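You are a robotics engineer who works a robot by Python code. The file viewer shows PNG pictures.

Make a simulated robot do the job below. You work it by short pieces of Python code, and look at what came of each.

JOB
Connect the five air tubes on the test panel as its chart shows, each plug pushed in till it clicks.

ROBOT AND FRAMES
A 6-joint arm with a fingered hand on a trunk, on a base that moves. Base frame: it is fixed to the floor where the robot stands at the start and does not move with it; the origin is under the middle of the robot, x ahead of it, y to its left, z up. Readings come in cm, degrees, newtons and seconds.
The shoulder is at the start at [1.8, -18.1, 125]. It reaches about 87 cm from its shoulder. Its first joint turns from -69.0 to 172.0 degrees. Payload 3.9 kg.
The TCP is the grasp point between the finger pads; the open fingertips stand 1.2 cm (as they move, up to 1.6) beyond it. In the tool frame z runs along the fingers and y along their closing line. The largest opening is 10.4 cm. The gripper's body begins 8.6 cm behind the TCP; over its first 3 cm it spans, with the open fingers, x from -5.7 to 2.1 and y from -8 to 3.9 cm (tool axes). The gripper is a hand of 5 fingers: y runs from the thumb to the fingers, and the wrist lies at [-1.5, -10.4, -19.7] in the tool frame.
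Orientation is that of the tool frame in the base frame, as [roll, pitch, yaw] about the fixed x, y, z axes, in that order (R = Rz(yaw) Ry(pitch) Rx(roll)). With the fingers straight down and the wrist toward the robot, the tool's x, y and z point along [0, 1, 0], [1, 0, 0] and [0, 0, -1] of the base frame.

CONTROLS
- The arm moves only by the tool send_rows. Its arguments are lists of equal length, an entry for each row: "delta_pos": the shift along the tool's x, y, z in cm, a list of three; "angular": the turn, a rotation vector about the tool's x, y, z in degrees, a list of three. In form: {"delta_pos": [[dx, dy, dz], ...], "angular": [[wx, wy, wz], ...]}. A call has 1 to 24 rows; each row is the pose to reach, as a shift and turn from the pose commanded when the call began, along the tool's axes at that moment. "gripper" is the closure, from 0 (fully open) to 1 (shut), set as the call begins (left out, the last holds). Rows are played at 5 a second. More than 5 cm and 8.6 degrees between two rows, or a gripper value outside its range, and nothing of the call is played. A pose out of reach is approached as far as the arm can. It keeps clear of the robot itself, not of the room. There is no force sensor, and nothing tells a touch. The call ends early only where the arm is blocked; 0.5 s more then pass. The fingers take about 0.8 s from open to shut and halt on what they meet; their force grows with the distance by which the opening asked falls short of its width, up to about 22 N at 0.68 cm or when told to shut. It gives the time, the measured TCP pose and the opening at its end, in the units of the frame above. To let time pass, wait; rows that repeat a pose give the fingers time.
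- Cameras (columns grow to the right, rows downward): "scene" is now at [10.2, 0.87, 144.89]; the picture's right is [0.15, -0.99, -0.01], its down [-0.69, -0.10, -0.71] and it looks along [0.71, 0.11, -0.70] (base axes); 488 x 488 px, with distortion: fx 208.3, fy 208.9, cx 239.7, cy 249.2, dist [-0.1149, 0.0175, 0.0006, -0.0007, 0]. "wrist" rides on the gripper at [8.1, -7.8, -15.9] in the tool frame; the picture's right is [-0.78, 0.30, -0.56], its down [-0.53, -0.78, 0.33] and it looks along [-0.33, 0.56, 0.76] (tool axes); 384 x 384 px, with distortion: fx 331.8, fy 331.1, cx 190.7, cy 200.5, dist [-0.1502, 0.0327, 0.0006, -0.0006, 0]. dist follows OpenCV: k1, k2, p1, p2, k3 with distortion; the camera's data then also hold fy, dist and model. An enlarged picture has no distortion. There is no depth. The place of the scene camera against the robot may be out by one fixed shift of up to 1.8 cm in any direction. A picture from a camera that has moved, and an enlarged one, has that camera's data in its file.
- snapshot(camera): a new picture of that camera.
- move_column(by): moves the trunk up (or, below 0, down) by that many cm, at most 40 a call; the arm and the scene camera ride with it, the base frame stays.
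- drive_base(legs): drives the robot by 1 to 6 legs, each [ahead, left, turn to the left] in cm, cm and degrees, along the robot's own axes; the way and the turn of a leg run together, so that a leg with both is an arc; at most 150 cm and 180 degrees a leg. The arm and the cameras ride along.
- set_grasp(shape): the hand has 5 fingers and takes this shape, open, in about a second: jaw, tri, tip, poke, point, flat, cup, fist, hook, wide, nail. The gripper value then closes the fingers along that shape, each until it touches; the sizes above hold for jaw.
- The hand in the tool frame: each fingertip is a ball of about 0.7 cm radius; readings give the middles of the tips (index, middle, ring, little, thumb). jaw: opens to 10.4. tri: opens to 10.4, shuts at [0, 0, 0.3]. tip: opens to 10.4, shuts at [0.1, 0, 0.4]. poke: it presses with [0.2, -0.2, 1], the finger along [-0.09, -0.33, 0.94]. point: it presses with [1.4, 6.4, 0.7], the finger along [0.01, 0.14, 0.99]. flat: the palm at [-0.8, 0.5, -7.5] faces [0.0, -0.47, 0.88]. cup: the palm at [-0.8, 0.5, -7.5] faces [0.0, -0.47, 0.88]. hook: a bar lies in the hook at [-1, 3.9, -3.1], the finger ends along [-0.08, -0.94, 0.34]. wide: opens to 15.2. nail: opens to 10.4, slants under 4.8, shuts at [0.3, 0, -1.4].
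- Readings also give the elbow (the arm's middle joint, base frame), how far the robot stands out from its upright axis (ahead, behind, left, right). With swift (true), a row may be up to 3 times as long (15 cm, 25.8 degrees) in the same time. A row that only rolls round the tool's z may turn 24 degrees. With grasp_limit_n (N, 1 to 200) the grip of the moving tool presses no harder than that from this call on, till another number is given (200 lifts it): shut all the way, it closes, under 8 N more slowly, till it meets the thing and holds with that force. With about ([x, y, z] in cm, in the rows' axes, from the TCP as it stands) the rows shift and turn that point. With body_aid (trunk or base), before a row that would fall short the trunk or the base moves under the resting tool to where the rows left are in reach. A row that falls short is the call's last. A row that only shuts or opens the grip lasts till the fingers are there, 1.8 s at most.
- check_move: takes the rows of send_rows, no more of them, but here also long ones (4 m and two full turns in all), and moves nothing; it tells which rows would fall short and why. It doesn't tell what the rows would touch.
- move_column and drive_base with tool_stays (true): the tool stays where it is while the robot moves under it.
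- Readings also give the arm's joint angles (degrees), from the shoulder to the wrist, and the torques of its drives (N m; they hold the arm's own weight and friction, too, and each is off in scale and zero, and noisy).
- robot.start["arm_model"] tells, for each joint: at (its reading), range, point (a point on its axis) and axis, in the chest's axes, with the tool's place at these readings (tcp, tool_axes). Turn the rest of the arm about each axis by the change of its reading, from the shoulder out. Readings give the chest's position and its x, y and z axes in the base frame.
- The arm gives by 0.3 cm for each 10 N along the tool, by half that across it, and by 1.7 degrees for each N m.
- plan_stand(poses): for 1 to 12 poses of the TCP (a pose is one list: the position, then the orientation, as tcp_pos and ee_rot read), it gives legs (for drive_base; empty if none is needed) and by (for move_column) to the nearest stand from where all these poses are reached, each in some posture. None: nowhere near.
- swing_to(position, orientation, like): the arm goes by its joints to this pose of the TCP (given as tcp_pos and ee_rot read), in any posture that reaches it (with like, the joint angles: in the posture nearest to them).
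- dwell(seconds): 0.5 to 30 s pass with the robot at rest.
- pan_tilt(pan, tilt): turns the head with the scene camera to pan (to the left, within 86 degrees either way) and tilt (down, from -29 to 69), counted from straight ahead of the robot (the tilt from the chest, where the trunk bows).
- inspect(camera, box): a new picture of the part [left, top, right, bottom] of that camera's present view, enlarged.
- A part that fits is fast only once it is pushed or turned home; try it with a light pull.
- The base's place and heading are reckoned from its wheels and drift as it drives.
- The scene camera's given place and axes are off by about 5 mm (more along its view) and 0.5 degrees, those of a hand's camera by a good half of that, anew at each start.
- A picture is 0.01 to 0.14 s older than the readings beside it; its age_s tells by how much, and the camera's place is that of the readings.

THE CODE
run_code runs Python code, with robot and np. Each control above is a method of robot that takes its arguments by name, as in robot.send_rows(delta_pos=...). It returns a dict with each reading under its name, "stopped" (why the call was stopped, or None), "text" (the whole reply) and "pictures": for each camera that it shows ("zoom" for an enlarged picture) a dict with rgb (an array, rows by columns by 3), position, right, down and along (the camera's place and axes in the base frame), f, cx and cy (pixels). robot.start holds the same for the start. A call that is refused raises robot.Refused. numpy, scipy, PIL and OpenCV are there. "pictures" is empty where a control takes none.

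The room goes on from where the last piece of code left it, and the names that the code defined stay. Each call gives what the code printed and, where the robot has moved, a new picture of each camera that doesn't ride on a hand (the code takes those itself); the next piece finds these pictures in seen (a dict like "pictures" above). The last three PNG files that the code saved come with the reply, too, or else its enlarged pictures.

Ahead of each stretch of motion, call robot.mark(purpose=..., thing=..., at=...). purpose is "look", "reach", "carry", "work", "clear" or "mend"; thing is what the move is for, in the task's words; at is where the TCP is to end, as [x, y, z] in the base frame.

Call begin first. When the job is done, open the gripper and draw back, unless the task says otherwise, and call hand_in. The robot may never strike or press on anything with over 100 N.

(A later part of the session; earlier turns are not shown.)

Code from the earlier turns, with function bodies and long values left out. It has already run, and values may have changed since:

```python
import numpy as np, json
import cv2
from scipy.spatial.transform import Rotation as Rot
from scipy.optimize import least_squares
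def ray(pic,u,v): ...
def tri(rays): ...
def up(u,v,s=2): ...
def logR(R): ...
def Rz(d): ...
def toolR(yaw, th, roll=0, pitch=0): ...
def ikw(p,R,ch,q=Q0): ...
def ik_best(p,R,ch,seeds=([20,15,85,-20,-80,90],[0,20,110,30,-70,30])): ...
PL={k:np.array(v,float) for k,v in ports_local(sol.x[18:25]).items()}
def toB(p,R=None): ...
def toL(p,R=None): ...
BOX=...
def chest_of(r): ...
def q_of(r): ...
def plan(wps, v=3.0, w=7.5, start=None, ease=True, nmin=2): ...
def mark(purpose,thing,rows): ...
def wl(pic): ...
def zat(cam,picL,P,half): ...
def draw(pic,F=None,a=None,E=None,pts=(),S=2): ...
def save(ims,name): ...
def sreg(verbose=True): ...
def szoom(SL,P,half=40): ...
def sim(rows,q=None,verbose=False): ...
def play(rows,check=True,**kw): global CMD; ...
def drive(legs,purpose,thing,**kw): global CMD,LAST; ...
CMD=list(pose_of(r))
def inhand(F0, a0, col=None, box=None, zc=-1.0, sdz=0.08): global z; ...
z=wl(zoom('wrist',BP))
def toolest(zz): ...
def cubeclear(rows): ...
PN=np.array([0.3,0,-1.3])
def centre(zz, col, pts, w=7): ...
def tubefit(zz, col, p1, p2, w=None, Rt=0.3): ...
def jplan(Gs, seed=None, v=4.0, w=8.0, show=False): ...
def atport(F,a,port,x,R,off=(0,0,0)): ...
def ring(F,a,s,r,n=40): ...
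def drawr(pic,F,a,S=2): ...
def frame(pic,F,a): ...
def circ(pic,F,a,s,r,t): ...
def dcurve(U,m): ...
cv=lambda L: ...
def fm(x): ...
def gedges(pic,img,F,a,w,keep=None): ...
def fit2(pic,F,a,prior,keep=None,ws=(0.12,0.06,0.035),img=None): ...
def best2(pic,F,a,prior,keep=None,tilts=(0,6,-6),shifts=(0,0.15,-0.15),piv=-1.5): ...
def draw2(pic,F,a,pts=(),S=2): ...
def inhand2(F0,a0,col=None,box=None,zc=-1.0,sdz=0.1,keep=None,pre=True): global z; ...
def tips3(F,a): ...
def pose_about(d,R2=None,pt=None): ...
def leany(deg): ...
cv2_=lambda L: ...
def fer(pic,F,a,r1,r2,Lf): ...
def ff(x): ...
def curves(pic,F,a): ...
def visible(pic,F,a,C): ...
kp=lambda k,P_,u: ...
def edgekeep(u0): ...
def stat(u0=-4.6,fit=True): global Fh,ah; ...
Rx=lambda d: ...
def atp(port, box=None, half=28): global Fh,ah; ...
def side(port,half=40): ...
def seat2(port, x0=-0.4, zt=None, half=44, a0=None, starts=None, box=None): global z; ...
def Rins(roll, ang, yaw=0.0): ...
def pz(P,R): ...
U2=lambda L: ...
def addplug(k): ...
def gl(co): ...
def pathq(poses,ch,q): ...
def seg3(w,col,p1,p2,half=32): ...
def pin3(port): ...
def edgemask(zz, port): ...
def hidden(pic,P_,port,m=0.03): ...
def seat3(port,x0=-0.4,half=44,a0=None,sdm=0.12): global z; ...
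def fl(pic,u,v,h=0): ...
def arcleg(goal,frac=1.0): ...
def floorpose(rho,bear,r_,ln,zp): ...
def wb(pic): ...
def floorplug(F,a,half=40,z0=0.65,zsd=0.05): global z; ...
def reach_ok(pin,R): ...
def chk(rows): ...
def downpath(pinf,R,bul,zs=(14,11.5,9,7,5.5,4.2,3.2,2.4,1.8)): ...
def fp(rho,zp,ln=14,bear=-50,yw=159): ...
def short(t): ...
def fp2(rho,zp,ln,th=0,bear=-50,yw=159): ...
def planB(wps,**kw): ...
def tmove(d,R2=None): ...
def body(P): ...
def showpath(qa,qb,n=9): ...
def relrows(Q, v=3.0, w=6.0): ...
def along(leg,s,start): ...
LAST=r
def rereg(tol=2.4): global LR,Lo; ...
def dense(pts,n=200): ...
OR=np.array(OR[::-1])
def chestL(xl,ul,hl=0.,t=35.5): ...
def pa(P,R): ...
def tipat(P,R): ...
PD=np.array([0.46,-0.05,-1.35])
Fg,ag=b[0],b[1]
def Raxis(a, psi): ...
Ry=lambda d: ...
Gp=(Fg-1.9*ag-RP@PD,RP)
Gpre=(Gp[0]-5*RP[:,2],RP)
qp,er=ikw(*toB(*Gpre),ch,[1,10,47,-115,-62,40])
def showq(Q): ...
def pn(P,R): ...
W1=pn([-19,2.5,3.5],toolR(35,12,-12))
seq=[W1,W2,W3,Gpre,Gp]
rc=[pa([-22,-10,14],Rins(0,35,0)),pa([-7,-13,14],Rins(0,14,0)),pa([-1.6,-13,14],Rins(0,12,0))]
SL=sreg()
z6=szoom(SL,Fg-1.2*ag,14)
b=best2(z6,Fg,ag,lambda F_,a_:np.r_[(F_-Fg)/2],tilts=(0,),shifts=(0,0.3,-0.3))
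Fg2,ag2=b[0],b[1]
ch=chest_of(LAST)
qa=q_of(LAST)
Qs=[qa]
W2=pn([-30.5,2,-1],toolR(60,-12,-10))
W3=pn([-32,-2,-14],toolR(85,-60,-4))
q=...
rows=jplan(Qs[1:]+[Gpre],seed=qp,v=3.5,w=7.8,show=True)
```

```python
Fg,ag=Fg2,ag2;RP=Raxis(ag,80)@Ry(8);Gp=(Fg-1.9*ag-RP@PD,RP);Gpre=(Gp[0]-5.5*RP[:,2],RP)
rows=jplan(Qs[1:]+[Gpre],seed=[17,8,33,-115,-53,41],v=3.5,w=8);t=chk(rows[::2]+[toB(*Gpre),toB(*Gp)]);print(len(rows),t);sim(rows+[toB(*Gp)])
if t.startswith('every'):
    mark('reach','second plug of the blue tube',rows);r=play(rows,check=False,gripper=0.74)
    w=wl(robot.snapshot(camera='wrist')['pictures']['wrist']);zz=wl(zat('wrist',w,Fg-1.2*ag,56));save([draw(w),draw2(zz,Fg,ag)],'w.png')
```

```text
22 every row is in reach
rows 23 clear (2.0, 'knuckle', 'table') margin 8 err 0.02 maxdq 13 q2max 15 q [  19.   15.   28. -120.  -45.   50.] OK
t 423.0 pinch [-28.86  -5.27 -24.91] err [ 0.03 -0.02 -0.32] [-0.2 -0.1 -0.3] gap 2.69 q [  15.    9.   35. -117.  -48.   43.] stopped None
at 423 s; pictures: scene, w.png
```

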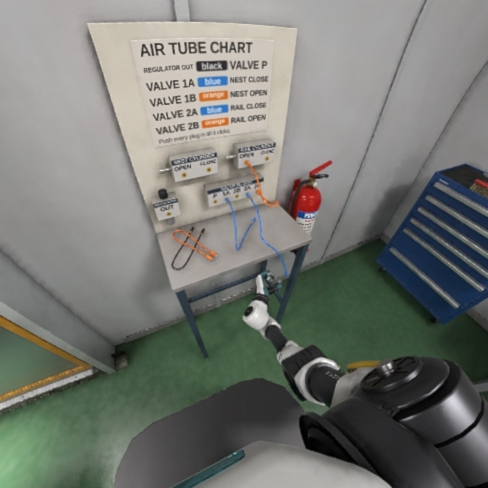

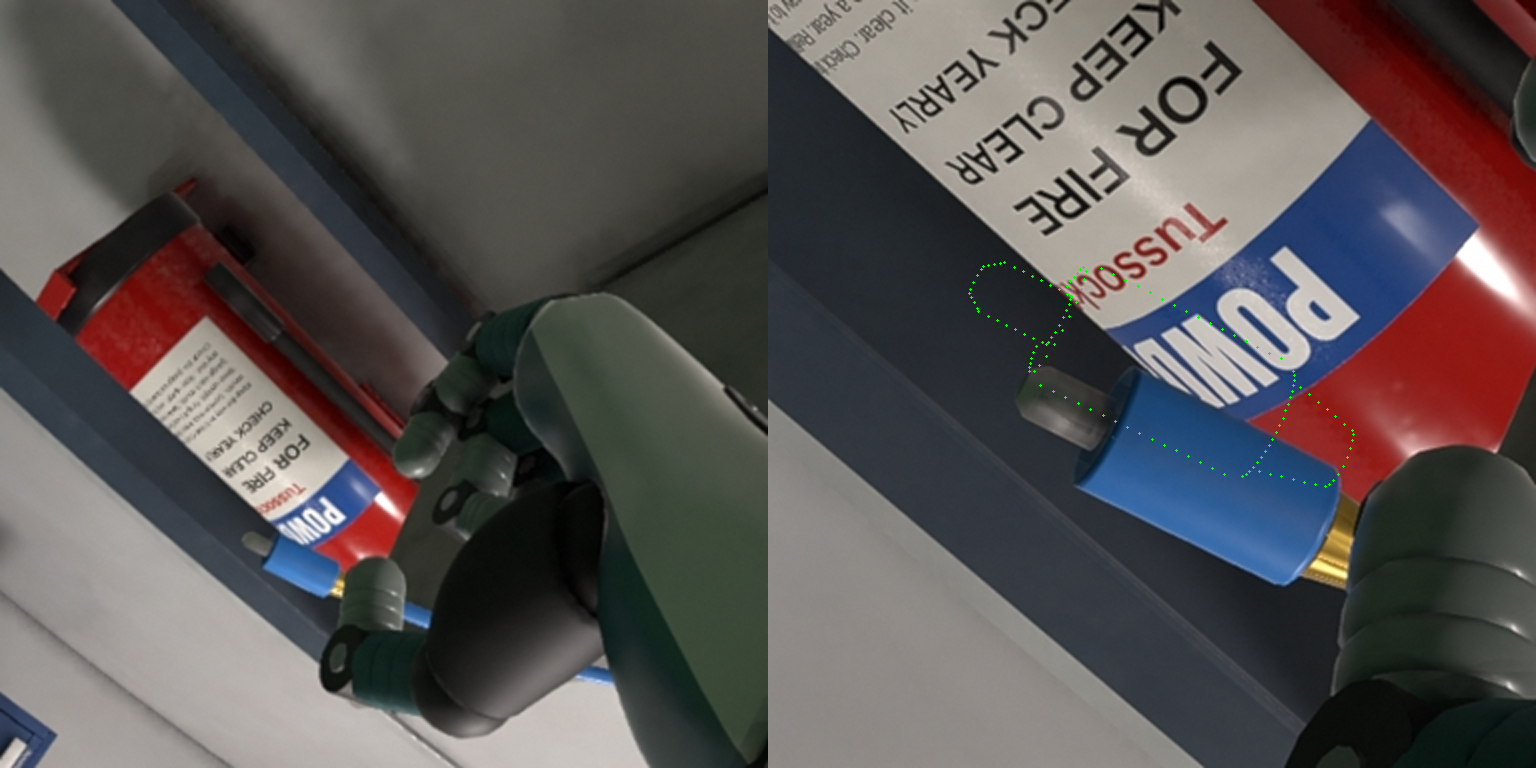

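```python
def onray(pic,F_):
    d=F_-pic['position'];return pic['position'],d/np.linalg.norm(d)
oS,dS=onray(z6,Fg2);X,res_=tri([(oS,dS),ray(zz,*up(1106-768,427))]);print(X.round(2),res_)
prS=lambda F_,a_:np.r_[np.cross(F_-oS,dS)/0.15,(a_-ag2)/0.05]
b=best2(zz,X,ag,prS,tilts=(0,5,-5),shifts=(0,0.15,-0.15));Fg,ag=b[0],b[1];pt,Rt=toolest(zz);print(Fg.round(2),ag.round(3),b[2],'tool',(Rt.T@(Fg-pt)).round(2),(Rt.T@ag).round(3),np.linalg.norm(np.cross(Fg-oS,dS)));save([draw2(zz,Fg,ag)],'z.png')
```

```text
[-29.15 -10.6  -25.34] [np.float64(0.15359718815026344), np.float64(0.15359718815025786)]
[-29.17 -10.49 -25.33] [-0.087 -0.361 -0.928] 36.774754675541644 tool [ 1.5  -0.73  3.75] [0.955 0.052 0.292] 0.13726238561120932
at 423 s; pictures: z.png
```

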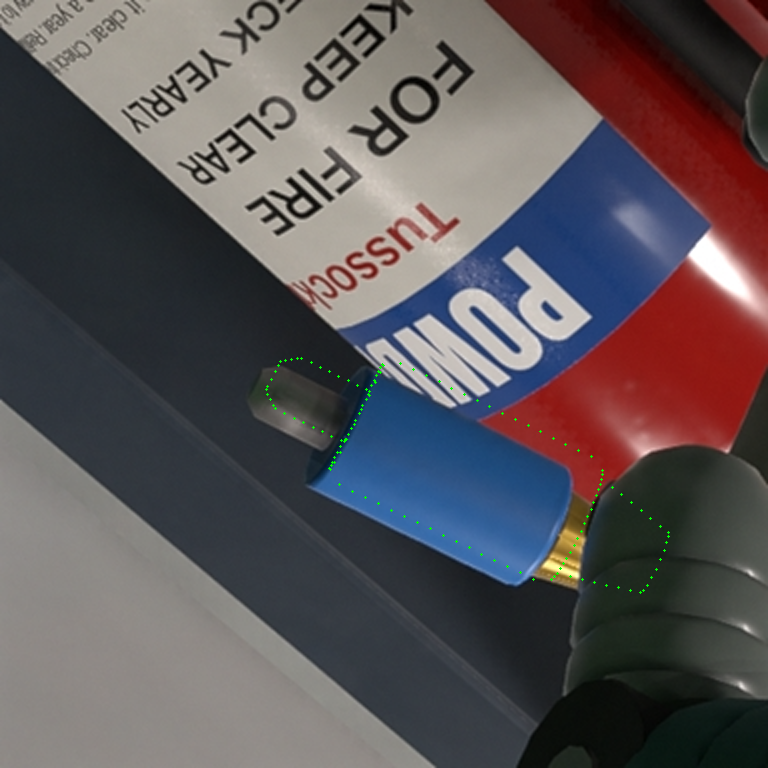

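```python
o,d=ray(zz,*up(1106-768,427));X=o+d*((X-o)@d);prS=lambda F_,a_:np.r_[np.cross(F_-oS,dS)/0.3,(a_-ag2)/0.06]
b=best2(zz,X,ag2,prS,tilts=(0,5,-5),shifts=(0,0.1,-0.1));Fg,ag=b[0],b[1];pt,Rt=toolest(zz);print(Fg.round(2),ag.round(3),b[2],'tool',(Rt.T@(Fg-pt)).round(2),(Rt.T@ag).round(3),np.linalg.norm(np.cross(Fg-oS,dS)));save([draw2(zz,Fg,ag)],'z.png')
```

```text
[-29.24 -10.75 -25.37] [-0.198 -0.141 -0.97 ] 83.66955236312734 tool [ 1.58 -0.82  4.  ] [ 0.998 -0.019  0.055] 0.31707906969986527
at 423 s; pictures: z.png
```

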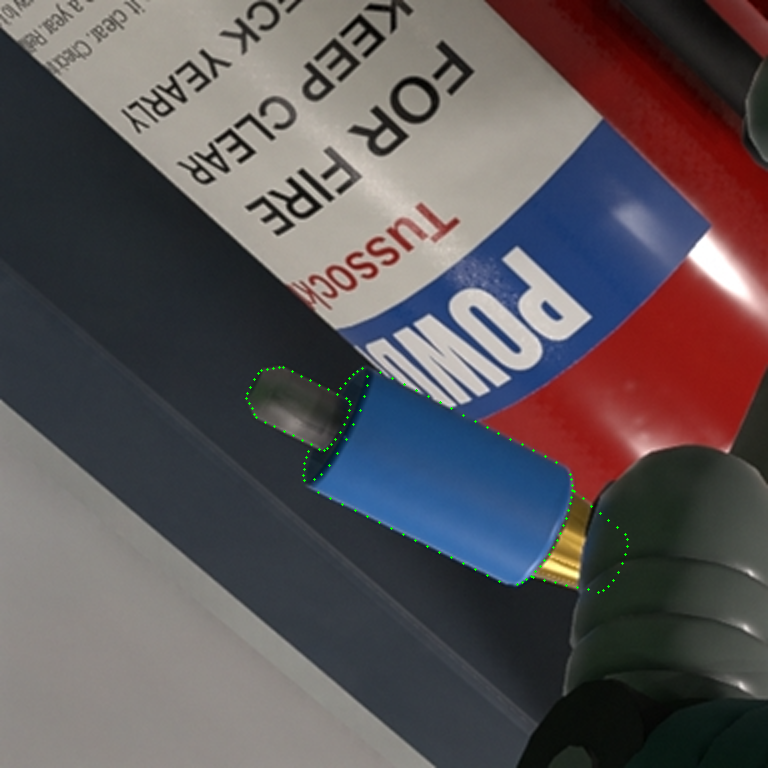

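```python
pic=robot.snapshot(camera='wrist')['pictures']['wrist'];Fg=np.array([-29.24,-10.75,-25.37]);ag=np.array([-0.198,-0.141,-0.97])
zz=wl(zat('wrist',wl(pic),Fg-1.0*ag,60))
F_,a_,sc,E=best2(zz,Fg,ag,lambda F,a:np.r_[(F-Fg)/0.5]);pt,Rt=toolest(zz)
print(F_,a_,sc,'tool',Rt.T@(F_-pt),Rt.T@a_)
print(LAST['fingertips'],LAST['finger_gap'])
save([cv2.resize(pic['rgb'],None,fx=2,fy=2),draw2(zz,F_,a_)],'a.png')
rows=plan([toL(*tmove([-0.75,-0.75,5.3]))],v=1.5);print(chk(rows));sim(rows)
```

```text
[-29.256 -10.718 -25.39 ] [-0.202 -0.134 -0.97 ] 87.021592279246 tool [ 1.599 -0.831  3.959] [ 0.999 -0.021  0.048]
[[0.21, 2.14, -1.32], [-0.86, -0.42, -4.65], [-2.45, -0.67, -5.56], [-3.59, -0.8, -6.24], [0.26, -2.11, -1.48]] 2.69
every row is in reach
rows 5 clear (5.2, 'palm', 'table') margin 14 err 0.02 maxdq 1 q2max 15 q [  16.   15.   34. -116.  -44.   46.] OK
at 423 s; pictures: scene, a.png
```

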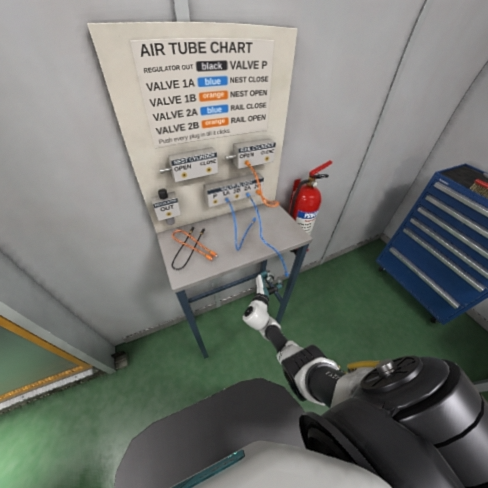

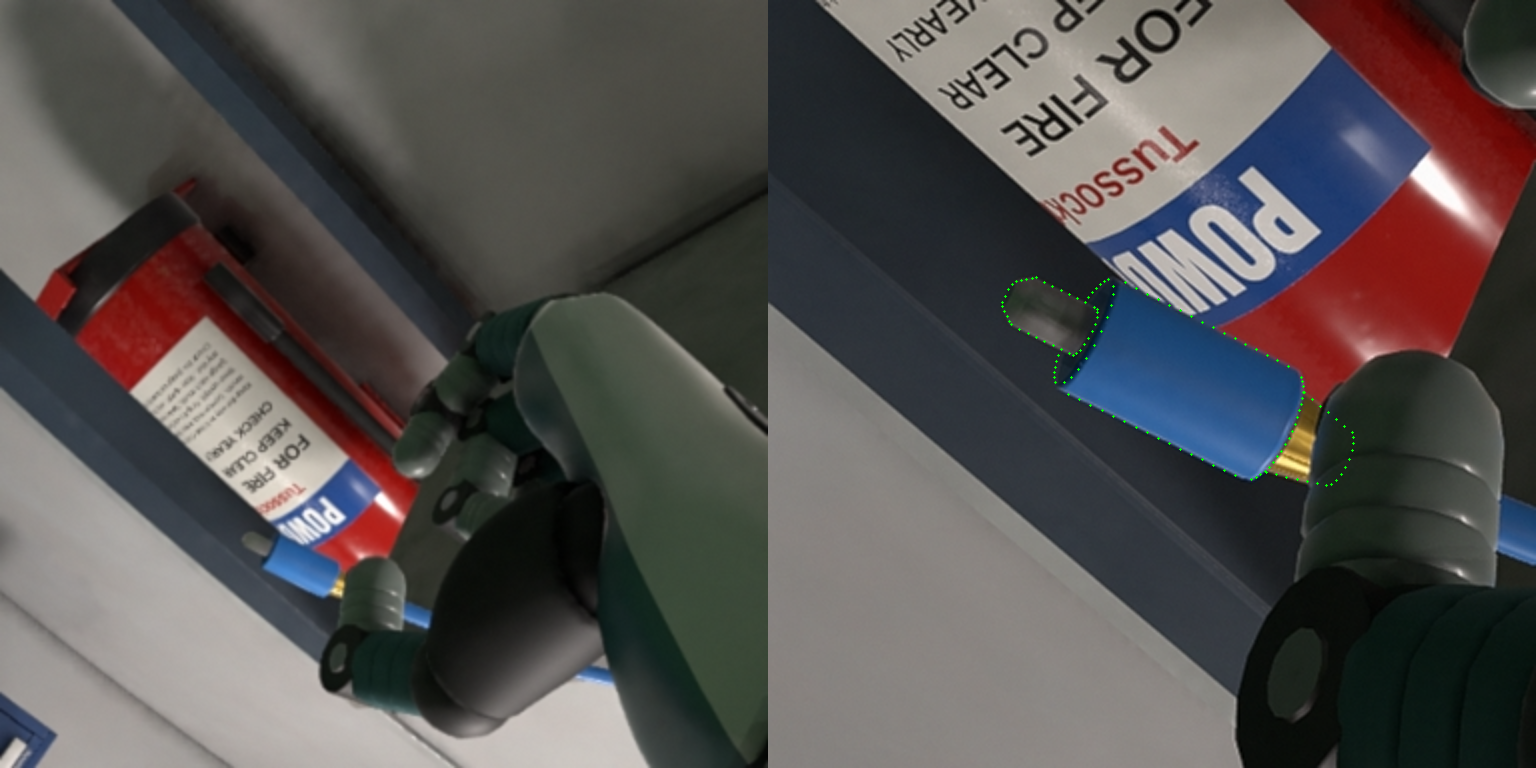

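```python
Fh,ah=F_.copy(),a_.copy();Ft,at=Rt.T@(Fh-pt),Rt.T@ah
p,R=CMD;dR=Rot.from_euler('yz',[3,-1],degrees=True).as_matrix();R2=R@dR
Pg=Ft-1.95*at  # grip point on axis, tool frame
G=(p+R@Pg-R2@np.array([0.4,-0.05,-1.35]),R2)
Gm=(G[0]-R2@np.array([0,0,2.6]),R2)
rows=planB([Gm,G],v=1.5);print(chk(rows));mark('reach','blue tube plug (hanging)',rows);play(rows)
Fi,ai=inhand2(np.array([2.35,-0.05,-1.15]),[1,0,0.1],col='b',zc=-1.35,sdz=0.4)
zz=wl(inhand.zr);F_,a_,sc,E=best2(zz,Fh,ah,lambda F,a:np.r_[(F-Fh)/0.5]);pt,Rt=toolest(zz)
print(F_,a_,sc,'tool',Rt.T@(F_-pt),Rt.T@a_)
save([z['im'],draw2(zz,F_,a_)],'a.png')
```

```text
every row is in reach
rows 5 clear (4.7, 'palm', 'table') margin 17 err 0.01 maxdq 5 q2max 15 q [  15.   15.   38. -110.  -41.   41.] OK
t 424.4 pinch [-28.74 -10.71 -23.5 ] err [-0.03 -0.26 -0.07] [0.  0.1 0.1] gap 2.69 q [  14.   14.   40. -109.  -41.   39.] stopped None
hand F [ 2.37 -0.04 -0.96] [0.987 0.011 0.162] score 101 zc -1.28 | tip by cam [-29.3  -10.97 -26.26] by tcp [-29.35 -11.29 -26.39] by cmd [-29.31 -11.02 -26.32] [-133.4  -74.8]
[-29.139 -10.794 -25.396] [-0.179 -0.191 -0.965] 101.70649228592389 tool [ 2.375 -0.036 -0.96 ] [0.986 0.012 0.164]
at 424 s; pictures: scene, a.png
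```

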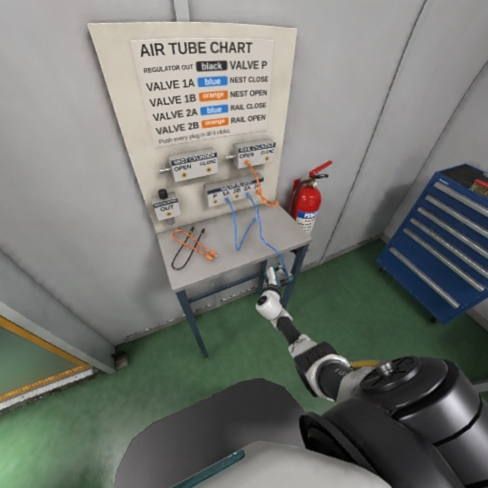

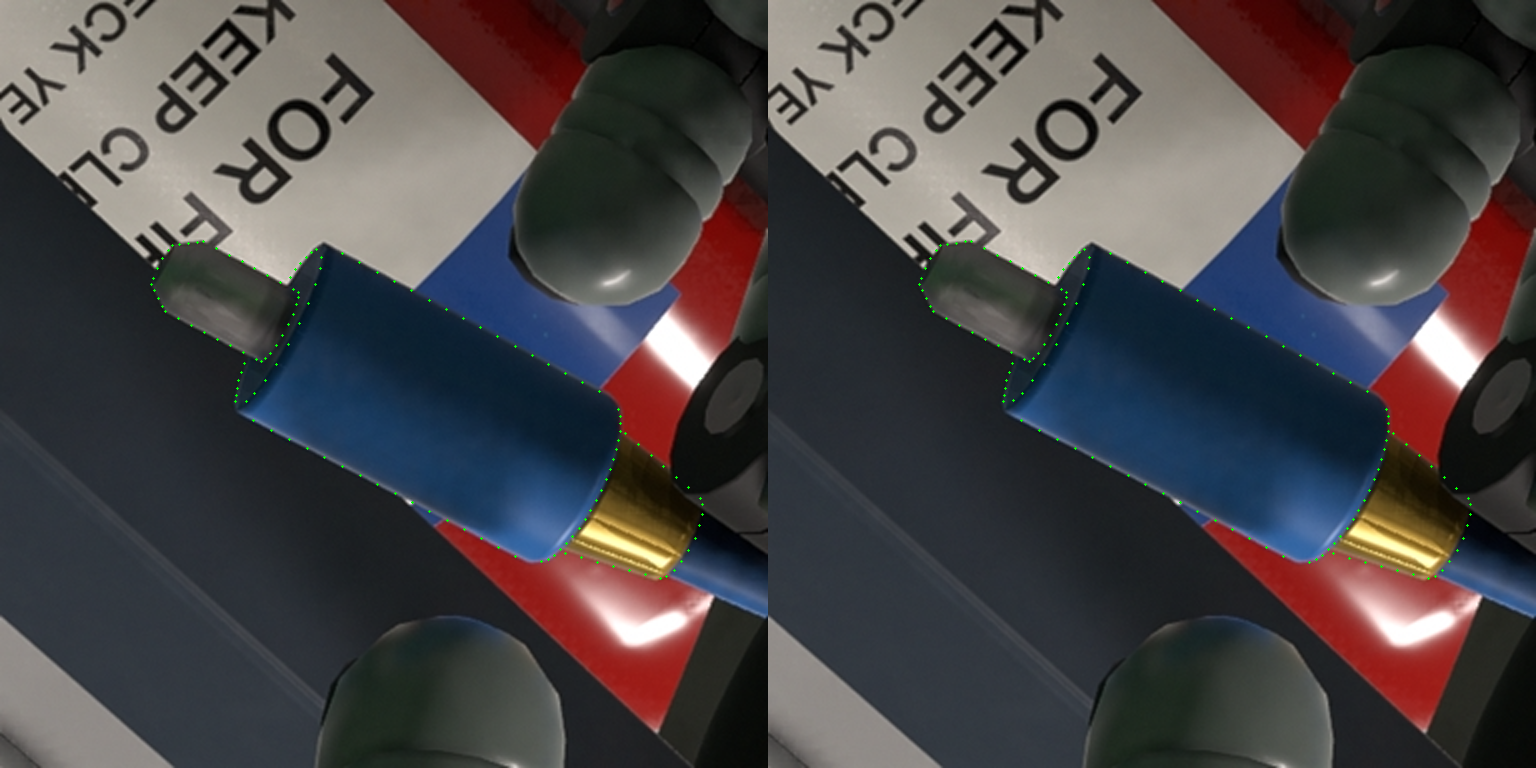

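```python
rows=[tmove([0,0,0.1])]*4
r=play(rows,check=False,gripper=1.0,grasp_limit_n=10);print(r['fingertips'])
Fi,ai=inhand2(np.array([2.37,-0.05,-1.06]),[1,0,0.16],col='b',zc=-1.35,sdz=0.25)
save([z['im']],'a.png')
```

```text
t 426.4 pinch [-28.77 -10.74 -23.49] err [-0.07 -0.2  -0.06] [ 0.1 -0.   0.2] gap 0.69 q [  14.   14.   40. -109.  -41.   39.] stopped None
[[0.4, 0.9, -1.38], [-0.79, -0.43, -5.54], [-2.42, -0.71, -6.29], [-3.59, -0.65, -6.77], [0.35, -1.31, -1.56]]
hand F [ 2.45 -0.29 -1.21] [ 0.991 -0.074  0.114] score 77 zc -1.43 | tip by cam [-29.71 -10.76 -26.26] by tcp [-29.75 -11.07 -26.38] by cmd [-29.68 -10.88 -26.32] [-150.4  -72. ]
at 426 s; pictures: scene, a.png
```

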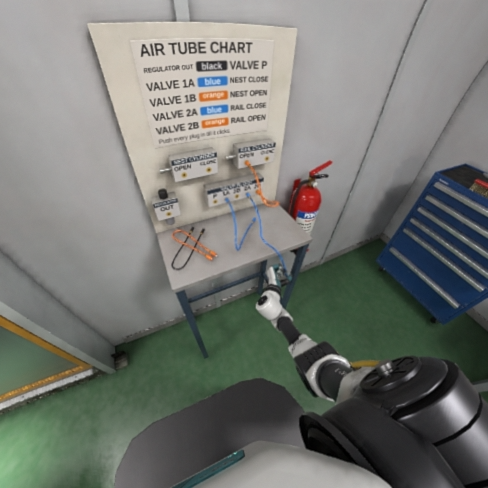

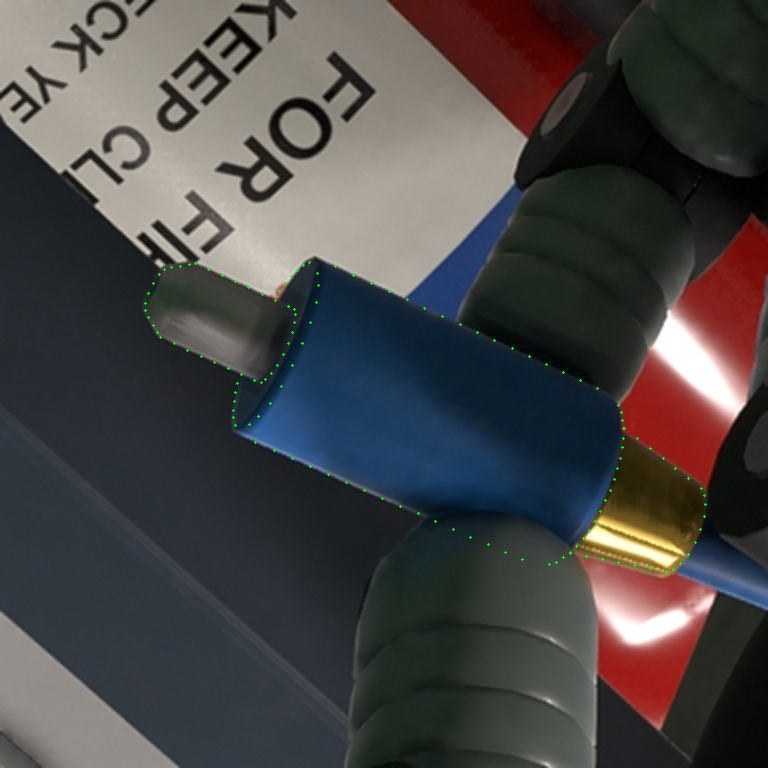

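```python
print(OR.round(1), np.linalg.norm(np.diff(OR,axis=0),axis=1).sum())
p,R=toL(*CMD);print(p,R.round(2))
for j in robot.start['arm_model']['joints'] if isinstance(robot.start['arm_model'],dict) and 'joints' in robot.start['arm_model'] else [robot.start['arm_model']]: print(j)
SL=sreg();zz=szoom(SL,[-14,-5,-4],62);save([cv2.resize(zz['rgb'],None,fx=2,fy=2)],'a.png')
print(BOX)
```

```text
[[ -3.7  -3.9  13.6]
 [ -4.5  -3.9  13.4]
 [ -5.1  -3.9  13.3]
 [ -5.8  -3.8  13.1]
 [ -6.5  -3.8  12.9]
 [ -6.8  -3.8  12.7]
 [ -7.4  -3.8  12.4]
 [ -8.   -3.8  12.2]
 [ -8.6  -3.8  11.9]
 [ -8.9  -3.8  11.7]
 [ -9.5  -3.7  11.4]
 [-10.   -3.7  11.1]
 [-10.3  -3.6  10.9]
 [-10.9  -3.6  10.6]
 [-11.4  -3.5  10.3]
 [-11.7  -3.4  10. ]
 [-12.3  -3.3   9.8]
 [-12.8  -3.2   9.5]
 [-13.1  -3.1   9.2]
 [-13.7  -3.    9. ]
 [-14.2  -2.8   8.7]
 [-14.5  -2.7   8.4]
 [-15.1  -2.6   8.2]
 [-15.7  -2.4   7.9]
 [-16.1  -2.4   7.8]
 [-16.8  -2.3   7.6]
 [-17.2  -2.3   7.5]
 [-18.   -2.3   7.4]
 [-18.5  -2.4   7.3]
 [-19.1  -2.6   7.1]
 [-19.5  -2.9   7. ]
 [-19.8  -3.2   7.1]
 [-20.2  -3.6   7. ]
 [-20.4  -4.    7. ]
 [-20.5  -4.5   6.9]
 [-20.1  -5.2   6.7]
 [-20.   -5.7   6.7]
 [-19.3  -6.6   6.4]
 [-18.3  -7.6   6.1]
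 [-16.5  -8.1   5. ]
 [-14.5  -8.5   3.7]
 [-12.4  -9.    2.4]
 [-10.6  -9.3   1.3]
 [ -9.2  -9.5   0.7]
 [ -8.1  -9.5   0.4]
 [ -7.   -9.5   0.2]
 [ -6.   -9.5   0.1]
 [ -5.   -9.5   0. ]
 [ -3.5  -9.6   0. ]] 39.959028545323015
[-28.454 -11.822 -23.138] [[-0.22  0.97  0.13]
 [-0.03  0.13 -0.99]
 [-0.98 -0.22  0.  ]]
{'at': [36.69, 85.9, 0.0, 116.01, 85.3, -90.04, 25.83], 'range': [[-66.0, 170.0], [-23.0, 147.0], [0.0, 0.0], [2.0, 144.0], [-164.0, 164.0], [-115.0, 115.0], [-172.0, 172.0]], 'point': [[3.96, -10.65, 0.15], [3.96, -17.62, 0.18], [4.38, -27.53, -0.35], [7.77, -50.63, 0.2], [15.74, -49.04, 6.27], [32.3, -45.53, 19.55], [35.74, -45.56, 15.26]], 'axis': [[-0.0001, -1.0, 0.004], [-0.8017, -0.0023, -0.5977], [0.0, 0.0, 0.0], [-0.5962, -0.0682, 0.8], [0.7018, 0.4396, 0.5605], [0.3397, -0.8982, 0.279], [0.6256, -0.0057, -0.7802]], 'slides': [False, False, False, False, False, False, False], 'tcp': [43.33, -44.17, 0.14], 'tool_axes': [[0.0003, 1.0, -0.0071], [0.9995, -0.0001, 0.0301], [0.0301, -0.0071, -0.9995]]}
scene reg ['1B', 'NC', 'NO', 'P', 'RC', 'REG'] [-0.04  0.04  0.13] [ 0.06 -0.07  0.1 ] rms 0.39
{'panel': (array([  4.992, -24.   , -12.48 ]), array([ 8.64, 35.52, 76.8 ])), 'valve': (array([  0.   , -12.096,  -2.112]), array([ 5.76 , 12.096,  6.24 ])), 'nest': (array([ 0. ,  7.5, 11.9]), array([ 5.7 , 23.5 , 19.85])), 'rail': (array([  0. , -16.5,  11.9]), array([ 5.7 , -0.6 , 19.85])), 'reg': (array([ 0.   , 24.   , -2.112]), array([ 5.76 , 32.928,  6.24 ])), 'knob': (array([ 0.96, 26.88, -6.72]), array([ 4.32, 30.24,  9.6 ])), 'table': (array([-25.44 , -23.424, -15.36 ]), array([  5.76 ,  35.424, -11.4  ])), 'ext': (array([ -9., -45., -45.]), array([  6., -27.,  -3.])), 'exthead': (array([ -6., -52.,  -4.]), array([  2., -30.,   7.])), 'rod1': (array([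 1.5, -1. , 14.9]), array([ 3.5,  3.5, 16.9])), 'rod2': (array([ 1.5, 23. , 14.9]), array([ 3.5, 27.6, 16.9])), 'plug1A': (array([-3.3 ,  4.15, -0.65]), array([0.  , 5.45, 0.65])), 'plug2B': (array([ -3.3 , -10.25,  -0.65]), array([ 0.  , -8.95,  0.65])), 'plugRO': (array([-3.3  , -4.652, 13.336]), array([ 0.   , -3.352, 14.636])), 'plug2A': (array([-3.3 , -5.45, -0.65]), array([ 0.  , -4.15,  0.65]))}
at 426 s; pictures: a.png
```

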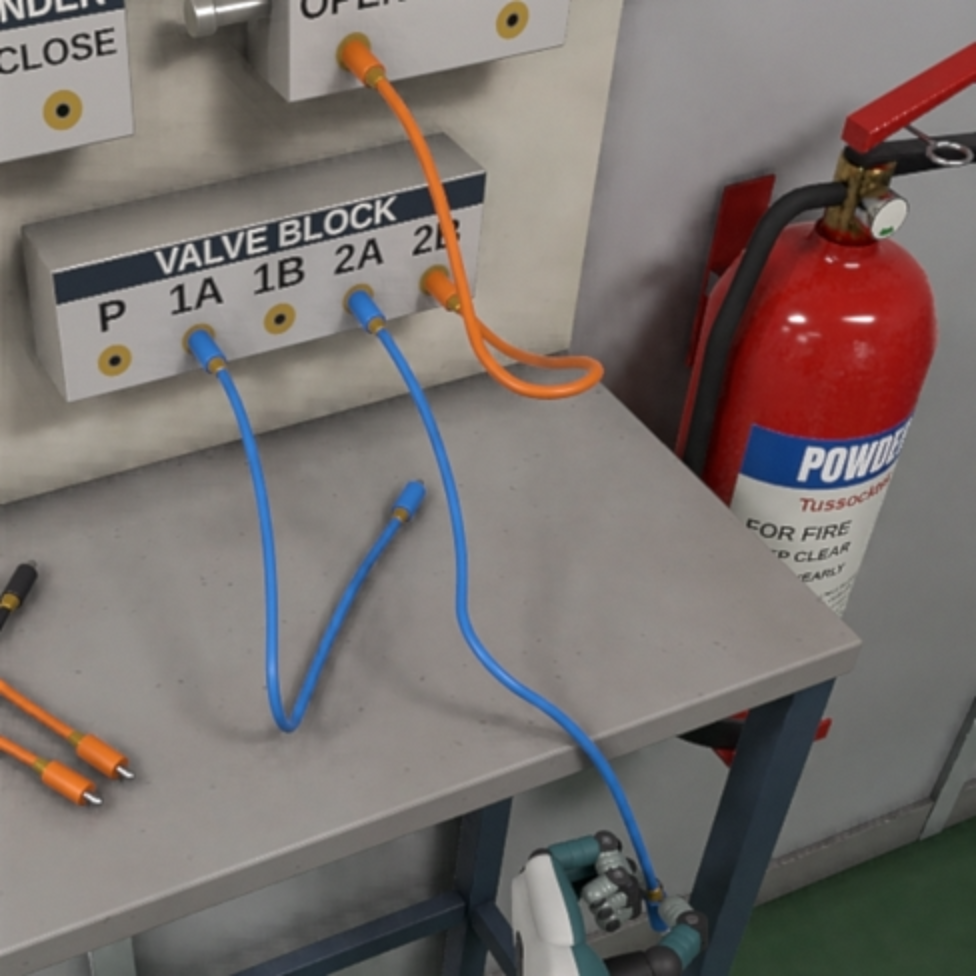

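```python
print(LAST['trunk travel left (down, up)'])
for xl,ul,t in [(-78.3,36.3,35.5),(-72,36.3,35.5),(-69,36.3,35.5),(-69,30,35.5),(-69,24,35.5),(-66,30,35.5),(-69,30,40)]:
    ch=chestL(xl,ul,0,t);out=[]
    for roll in (0,10,20):
        G=pa(PL['RC']+[-2.0,0,0],Rins(roll,12));q,er=ik_best(*toB(*G),ch,seeds=[[70,11,45,-30,-100,75]]);out.append((roll,q.round(0).astype(int).tolist(),round(er,2)))
    print(xl,ul,t,out)
for roll in (-10,0,10,20,30): print(roll,[cubeclear([toB(*pa(PL['RC']+[-1.6,0,0],Rins(roll,l)))]) for l in (10,14,18)])
```

```text
[-35.5, 10.2]
-78.3 36.3 35.5 [(0, [90, 12, 2, -32, -69, 83], np.float64(7.9)), (10, [93, 14, 2, -21, -72, 78], np.float64(9.15)), (20, [94, 15, 2, -12, -77, 75], np.float64(10.47))]
-72 36.3 35.5 [(0, [91, 14, 2, -33, -72, 84], np.float64(2.49)), (10, [93, 16, 2, -23, -75, 79], np.float64(3.64)), (20, [95, 18, 2, -13, -79, 75], np.float64(4.96))]
-69 36.3 35.5 [(0, [80, 15, 24, -30, -83, 78], np.float64(0.01)), (10, [89, 17, 11, -22, -80, 78], np.float64(0.31)), (20, [95, 19, 2, -14, -80, 75], np.float64(2.29))]
-69 30 35.5 [(0, [74, 10, 38, -31, -92, 79], np.float64(0.0)), (10, [78, 12, 34, -21, -94, 79], np.float64(0.02)), (20, [84, 15, 25, -12, -93, 79], np.float64(0.01))]
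-69 24 35.5 [(0, [71, 4, 44, -35, -97, 81], np.float64(0.01)), (10, [74, 7, 43, -24, -100, 82], np.float64(0.01)), (20, [77, 10, 40, -13, -102, 83], np.float64(0.02))]
-66 30 35.5 [(0, [66, 11, 53, -30, -99, 75], np.float64(0.0)), (10, [70, 13, 51, -20, -103, 76], np.float64(0.0)), (20, [73, 16, 47, -9, -105, 78], np.float64(0.02))]
-69 30 40 [(0, [69, 10, 36, -31, -88, 82], np.float64(0.02)), (10, [73, 12, 32, -21, -90, 81], np.float64(0.0)), (20, [79, 15, 24, -11, -89, 81], np.float64(0.01))]
-10 [(-0.4205739907227519, 'panel'), (0.8253596364849471, 'panel'), (2.099387755883013, 'panel')]
0 [(-0.42057399072274837, 'panel'), (0.8253596364849365, 'panel'), (2.099387755883016, 'panel')]
10 [(-0.42057399072275814, 'panel'), (0.8253596364849445, 'panel'), (2.0993877558830123, 'panel')]
20 [(-0.42057399072275725, 'panel'), (0.8253596364849409, 'panel'), (2.099387755883021, 'panel')]
30 [(-0.42057399072275015, 'panel'), (0.8253596364849356, 'panel'), (2.0993877558830154, 'panel')]
at 426 s; pictures: none, as the robot has not moved
```

```python
Ws=[pn([-32,-9,-14],toolR(90,-58,-4)),pn([-30.5,-9.5,-3],toolR(72,-15,-6)),pn([-27,-12,2],toolR(45,8,0))]
print(pathq([toL(*CMD)]+Ws,chest_of(LAST),q_of(LAST)))
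rows=plan(Ws,v=2.6,w=7);sim(rows,verbose=True);print(chk(rows),cubeclear(rows))
```

```text
[[1, 15, 87, -48, -48, 8], [9, 37, 108, 8, -79, 22], [22, 42, 100, 21, -88, 50]]
[-29.1 -11.6 -22.2] [  11.   14.   46. -102.  -40.   36.] 0.0 (np.float64(4.1), 'little', 'table')
[-30.  -11.2 -20.5] [  7.  14.  57. -89. -39.  28.] 0.01 (np.float64(3.5), 'little', 'table')
[-30.8 -10.8 -18.9] [  4.  14.  66. -78. -40.  22.] 0.0 (np.float64(2.8), 'knuckle', 'table')
[-31.5 -10.5 -17.3] [  2.  14.  74. -67. -42.  16.] 0.0 (np.float64(2.2), 'knuckle', 'table')
[-31.9 -10.3 -15.7] [  1.  14.  81. -56. -45.  11.] 0.0 (np.float64(2.5), 'knuckle', 'table')
[-32.  -10.3 -14.1] [  1.  15.  88. -46. -49.   8.] 0.0 (np.float64(2.6), 'knuckle', 'table')
[-31.9 -10.3 -12.5] [  2.  17.  94. -36. -54.   5.] 0.01 (np.float64(3.8), 'knuckle', 'table')
[-31.8 -10.2 -10.8] [  3.  20.  98. -26. -60.   4.] 0.0 (np.float64(5.6), 'knuckle', 'table')
[-31.6 -10.2  -9.2] [  4.  24. 102. -17. -66.   6.] 0.0 (np.float64(7.3), 'pip', 'table')
[-31.3 -10.2  -7.6] [  5.  28. 105.  -8. -71.   9.] 0.0 (np.float64(9.0), 'pip', 'table')
[-31.  -10.2  -6. ] [  7.  32. 107.  -0. -75.  14.] 0.0 (np.float64(10.6), 'pip', 'table')
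[-30.7 -10.1  -4.6] [  8.  36. 108.   6. -78.  20.] 0.0 (np.float64(12.0), 'pip', 'table')
[-30.3 -10.2  -3.4] [ 10.  38. 108.  11. -80.  26.] 0.0 (np.float64(13.3), 'pip', 'table')
[-29.8 -10.4  -2.3] [ 12.  40. 107.  14. -82.  32.] 0.0 (np.float64(14.4), 'pip', 'table')
[-29.1 -10.8  -1.3] [ 15.  41. 106.  17. -84.  38.] 0.0 (np.float64(15.3), 'pip', 'table')
[-28.3 -11.3  -0.4] [ 18.  41. 104.  18. -86.  43.] 0.0 (np.float64(16.2), 'pip', 'table')
[-27.4 -11.9   0.4] [ 21.  41. 101.  20. -87.  48.] 0.0 (np.float64(16.9), 'pip', 'table')
[-27.1 -12.1   0.7] [ 22.  42. 100.  21. -88.  50.] 0.01 (np.float64(17.1), 'pip', 'table')
rows 18 clear (2.2, 'knuckle', 'table') margin 26 err 0.01 maxdq 13 q2max 42 q [ 22.  42. 100.  21. -88.  50.] OK
every row is in reach (13.006881633043387, 'table')
at 426 s; pictures: scene
```

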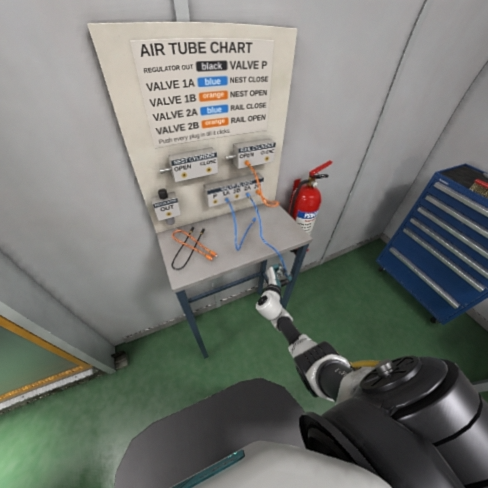

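```python
Ws=[pn([-32.8,-9,-14],toolR(90,-58,-4)),pn([-30.5,-9.5,-3],toolR(72,-15,-6)),pn([-27,-12,2],toolR(45,8,0))]
rows=plan(Ws,v=2.6,w=7);print(chk(rows));mark('carry','blue tube plug to RAIL CLOSE',rows);play(rows,grasp_limit_n=14)
Fi,ai=inhand2(Fi,ai,col='b',zc=-1.4,sdz=0.2);im1=z['im']
SL=sreg();zz=szoom(SL,[-16,-8,0],62);save([im1,cv2.resize(zz['rgb'],(768,768))],'a.png')
```

```text
every row is in reach
rows 18 clear (2.9, 'knuckle', 'table') margin 26 err 0.01 maxdq 13 q2max 42 q [ 22.  42. 100.  21. -88.  50.] OK
t 430.5 pinch [-27.01 -11.96   1.85] err [-0.01  0.03 -0.15] [-0.2  0.   0. ] gap 0.6 q [ 22.  41. 101.  20. -88.  50.] stopped None
hand F [ 2.34 -0.44 -1.02] [ 0.967 -0.152  0.206] score 103 zc -1.43 | tip by cam [-25.26  -9.57   1.76] by tcp [-25.34  -9.47   1.78] by cmd [-25.33  -9.51   1.95] [53.7 -4.3]
scene reg ['1B', 'NC', 'NO', 'P', 'RC', 'REG'] [-0.05  0.01  0.14] [ 0.05 -0.08  0.08] rms 0.51
at 431 s; pictures: scene, a.png
```

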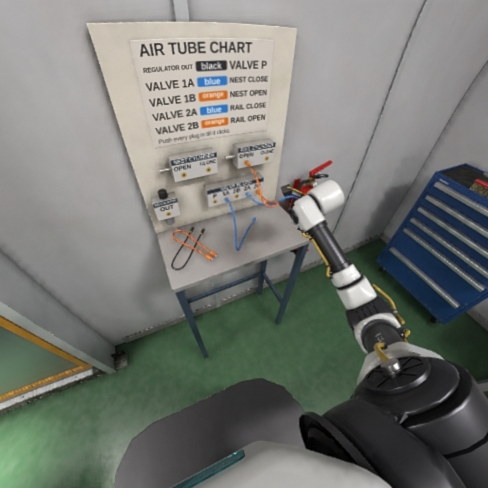

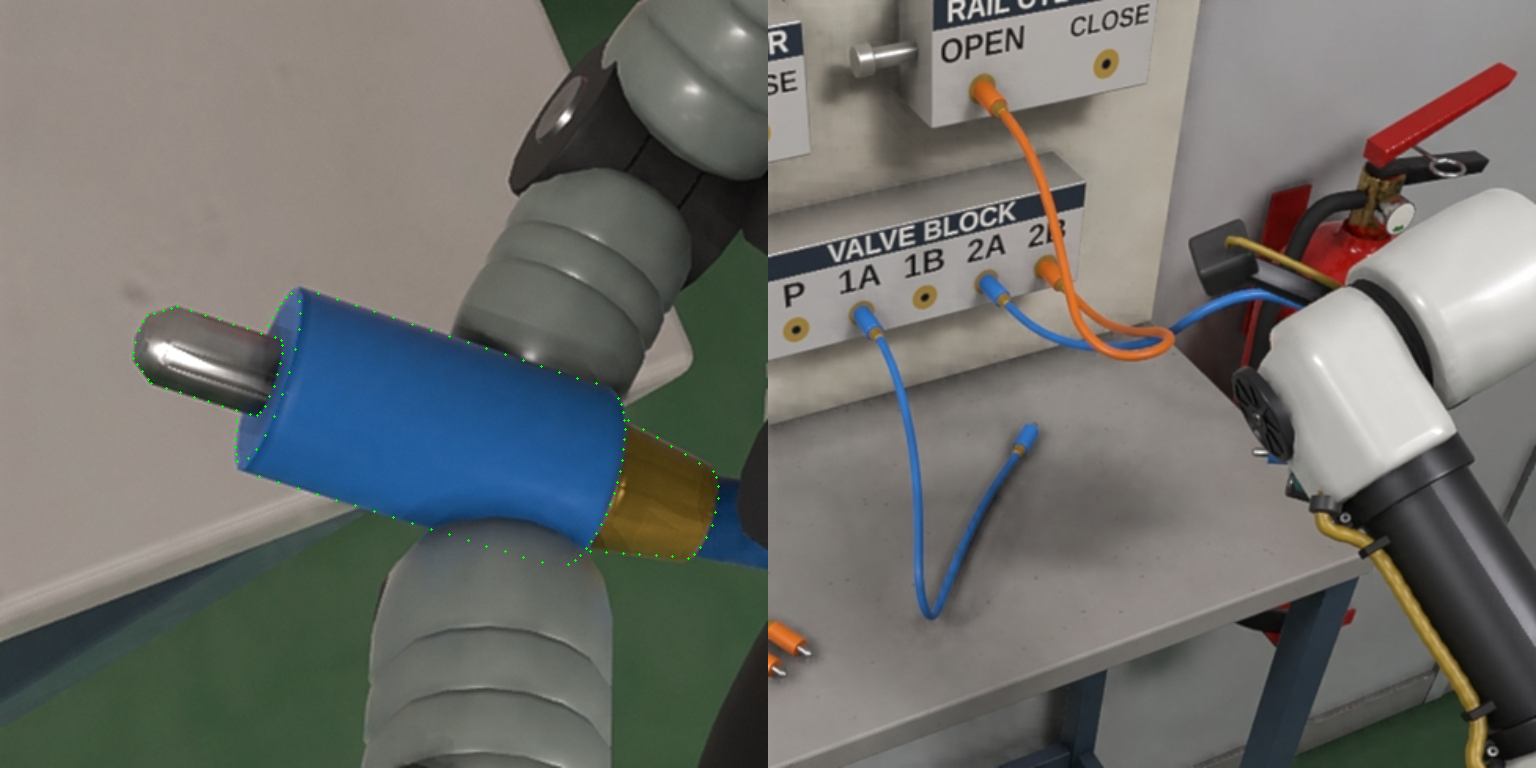

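```python
pic=robot.snapshot(camera='wrist')['pictures']['wrist'];zz=szoom(SL,[-18,-14,0],36);save([cv2.resize(pic['rgb'],(768,768)),cv2.resize(zz['rgb'],(768,768))],'a.png')
P_,D=tubefit(zz,'b',(150*zz['rgb'].shape[0]/768,300),(200,300)) if False else (None,None)
print(zz['rgb'].shape)
```

```text
(488, 488, 3)
at 431 s; pictures: a.png
```

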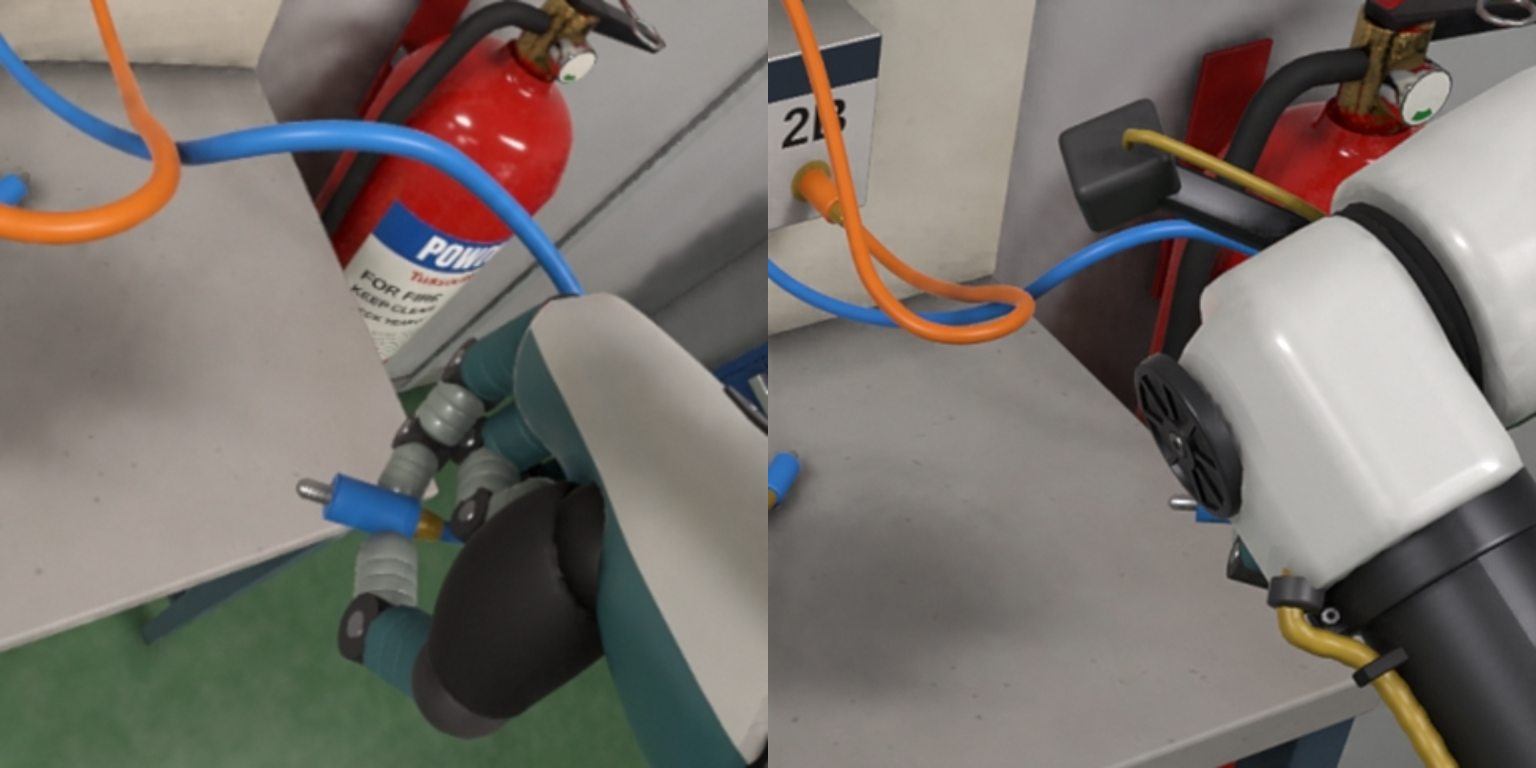

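```python
W_=wl(pic)
cw=centre(W_,'b',np.array([(2,50),(60,108),(130,142),(200,152),(270,140),(340,133),(420,145),(480,185),(540,245),(572,288)])/2,w=9)
cs=centre(zz,'b',np.array([(4,272),(50,302),(110,318),(190,318),(270,292),(330,256),(410,231),(480,248)])*488/768,w=8)
Rs=[ray(zz,*u) for u in cs]
for u in cw[::5]:
    r1=ray(W_,*u);T=[tri([r1,r2]) for r2 in Rs];k=int(np.argmin([t[1][0] for t in T]));print((u*2).round(),T[k][0].round(1),round(T[k][1][0],2),k)
for a_,b_ in [((2,50),(40,92)),((220,149),(270,140)),((310,133),(360,133)),((450,160),(490,195)),((515,215),(560,270))]:
    P_,D=tubefit(W_,'b',np.array(a_)/2,np.array(b_)/2);print(a_,np.median(P_,0).round(1))
```

```text
[-2. 53.] [-8.1 -5.4  0.4] 0.04 8
[29. 80.] [-9.5 -6.2  0.4] 0.03 14
[ 59. 105.] [-11.   -6.9   0.7] 0.01 20
[ 93. 126.] [-14.   -7.1   2.8] 0.02 28
[130. 143.] [-15.5  -7.6   3.7] 0.03 34
[171. 136.] [-14.1  -9.4   2.5] 0.03 37
[209. 148.] [-18.1  -8.3   6.4] 0.02 46
[248. 142.] [-18.8  -8.8   7.3] 0.02 51
[288. 136.] [-19.   -9.5   7.7] 0.01 55
[328. 134.] [-19.4 -10.1   8.2] 0.03 59
[368. 136.] [-19.9 -10.6   8.8] 0.04 63
[408. 142.] [-19.9 -11.9   8.6] 0.03 68
[445. 156.] [-19.8 -13.4   8. ] 0.0 73
[478. 180.] [-19.4 -15.8   6.6] 0.01 80
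[507. 208.] [-22.  -13.3   8.9] 0.08 80
[534. 237.] [-23.8 -11.6  10.3] 0.1 80
[559. 269.] [-25.  -10.5  11.3] 0.09 80
(2, 50) [-7.  -6.4 -1.7]
(220, 149) [-17.9  -9.3   6.4]
(310, 133) [-19.4 -10.3   8.2]
(450, 160) [-20.3 -14.    7.9]
(515, 215) [-21.3 -17.4   6.2]
at 431 s; pictures: none, as the robot has not moved
```

```python
import time
NS=16
def rodshape(x,p0,R0,L):
    l=L/NS;Rj=Rot.from_rotvec(x.reshape(-1,3)).as_matrix();R=R0;P=[p0];Rs=[]
    for i in range(NS): R=R@Rj[i];Rs.append(R);P.append(P[-1]+l*R[:,0])
    return np.array(P),Rs,R@Rj[NS]
def rodsolve(x,p0,R0,p1,R1,L=40.,g=2e-4,k0=None,obst=None,gj=0.8,it=40):
    # energy: 0.5*|theta-k0|^2/l + g*l*z ; ends clamped (p1 None: free end with a plug)
    l=L/NS;k0=np.zeros((NS+1,3)) if k0 is None else k0;w=np.ones((NS+1,3))/np.sqrt(l);w[[0,-1]]*=np.sqrt(2);w[:,0]*=np.sqrt(gj)
    def f(x):
        P,Rs,Re=rodshape(x,p0,R0,L);r=[((x.reshape(-1,3)-k0)*w).ravel(),np.sqrt(2*g*l*((P[1:,2]+P[:-1,2])/2+60))]
        if p1 is not None: r+=[(P[-1]-p1)*1.5,logR(R1.T@Re)*10]
        else: r+=[[np.sqrt(2*g*12*(P[-1,2]+60))]]
        ins=(P[:,0]>-25.4)&(P[:,1]>-23.4);r+=[np.where(ins,np.maximum(0,np.minimum(-11.1-P[:,2],P[:,0]+25.4)),0)*0.5]
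        return np.concatenate(r)
    s=least_squares(f,x,max_nfev=it,method='lm' if False else 'trf');return s.x,s.cost
R2A=Rz(180.);p2A=np.array([-3.3,-4.8,0])
# hanging state
x=np.zeros((NS+1,3));x[:,1]=0.09;t0=time.time();xh,c=rodsolve(x.ravel(),p2A,R2A,None,None,g=1e-4);P,Rs,Re=rodshape(xh,p2A,R2A,40);print(P[::2].round(1),time.time()-t0)
```

```text
[[ -3.3  -4.8   0. ]
 [ -8.2  -4.8  -0.6]
 [-13.   -4.8  -2.3]
 [-17.3  -4.8  -4.8]
 [-21.3  -4.8  -7.7]
 [-25.   -4.8 -11.1]
 [-28.4  -4.8 -14.8]
 [-31.5  -4.8 -18.7]
 [-34.6  -4.8 -22.6]] 0.275954008102417
at 431 s; pictures: none, as the robot has not moved
```

```python
def rodpath(x,Re0,Gs,g,L=40.,k0=None,n=5,p0=p2A,show=True):
    # Gs: (pinch point, R) of the hand; the tube's end frame is fixed in the hand
    Rrel=Gs[0][1].T@Re0
    for G0,G1 in zip(Gs[:-1],Gs[1:]):
        for s in np.linspace(0,1,n+1)[1:]:
            p=G0[0]+(G1[0]-G0[0])*s;R=Rot.from_rotvec(logR(G1[1]@G0[1].T)*s).as_matrix()@G0[1];Re=R@Rrel
            x,c=rodsolve(x,p0,R2A,p+1.2*Re[:,0],Re,g=g,L=L,k0=k0,it=25)
        P,Rs,_=rodshape(x,p0,R2A,L);xx=x.reshape(-1,3)-(0 if k0 is None else k0);m=G1[1].T@(Rs[-1]@xx[-1])*2/(L/NS)
        if show: print('at',G1[0].round(0),'M tool',(m*100).round(0),'twist %.0f'%np.degrees(xx[:,0].sum()),'\n   ',P[2::2].round(0).astype(int).tolist())
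    return x,Re
x=np.zeros((NS+1,3));x[:,1]=0.09;g_=2e-4;xh,c=rodsolve(x.ravel(),p2A,R2A,None,None,g=g_);P,Rs,Re=rodshape(xh,p2A,R2A,40);print(P[::2].round(1).tolist())
R_h=toolR(97,-80);t_=-R_h[:,0];Re0=Rot.align_vectors([t_],[Re[:,0]])[0].as_matrix()@Re
Gs=[(np.array([-28.8,-10.7,-23.5]),R_h),(np.array([-32.8,-9,-14.]),toolR(90,-58,-4)),(np.array([-30.5,-9.5,-3]),toolR(72,-15,-6)),(np.array([-27.,-12,2]),toolR(45,8,0))]
Re0=Rot.align_vectors([-R_h[:,0]],[Re[:,0]])[0].as_matrix()@Re
print(Re0[:,0],Re[:,0])
```

```text
[[-3.3, -4.8, 0.0], [-8.3, -4.8, -0.6], [-13.0, -4.8, -2.3], [-17.4, -4.8, -4.7], [-21.4, -4.8, -7.6], [-24.9, -4.8, -11.1], [-27.9, -4.8, -15.1], [-30.6, -4.8, -19.4], [-33.1, -4.8, -23.7]]
[ 0.021 -0.172  0.985] [-0.492 -0.    -0.871]
at 431 s; pictures: none, as the robot has not moved
```

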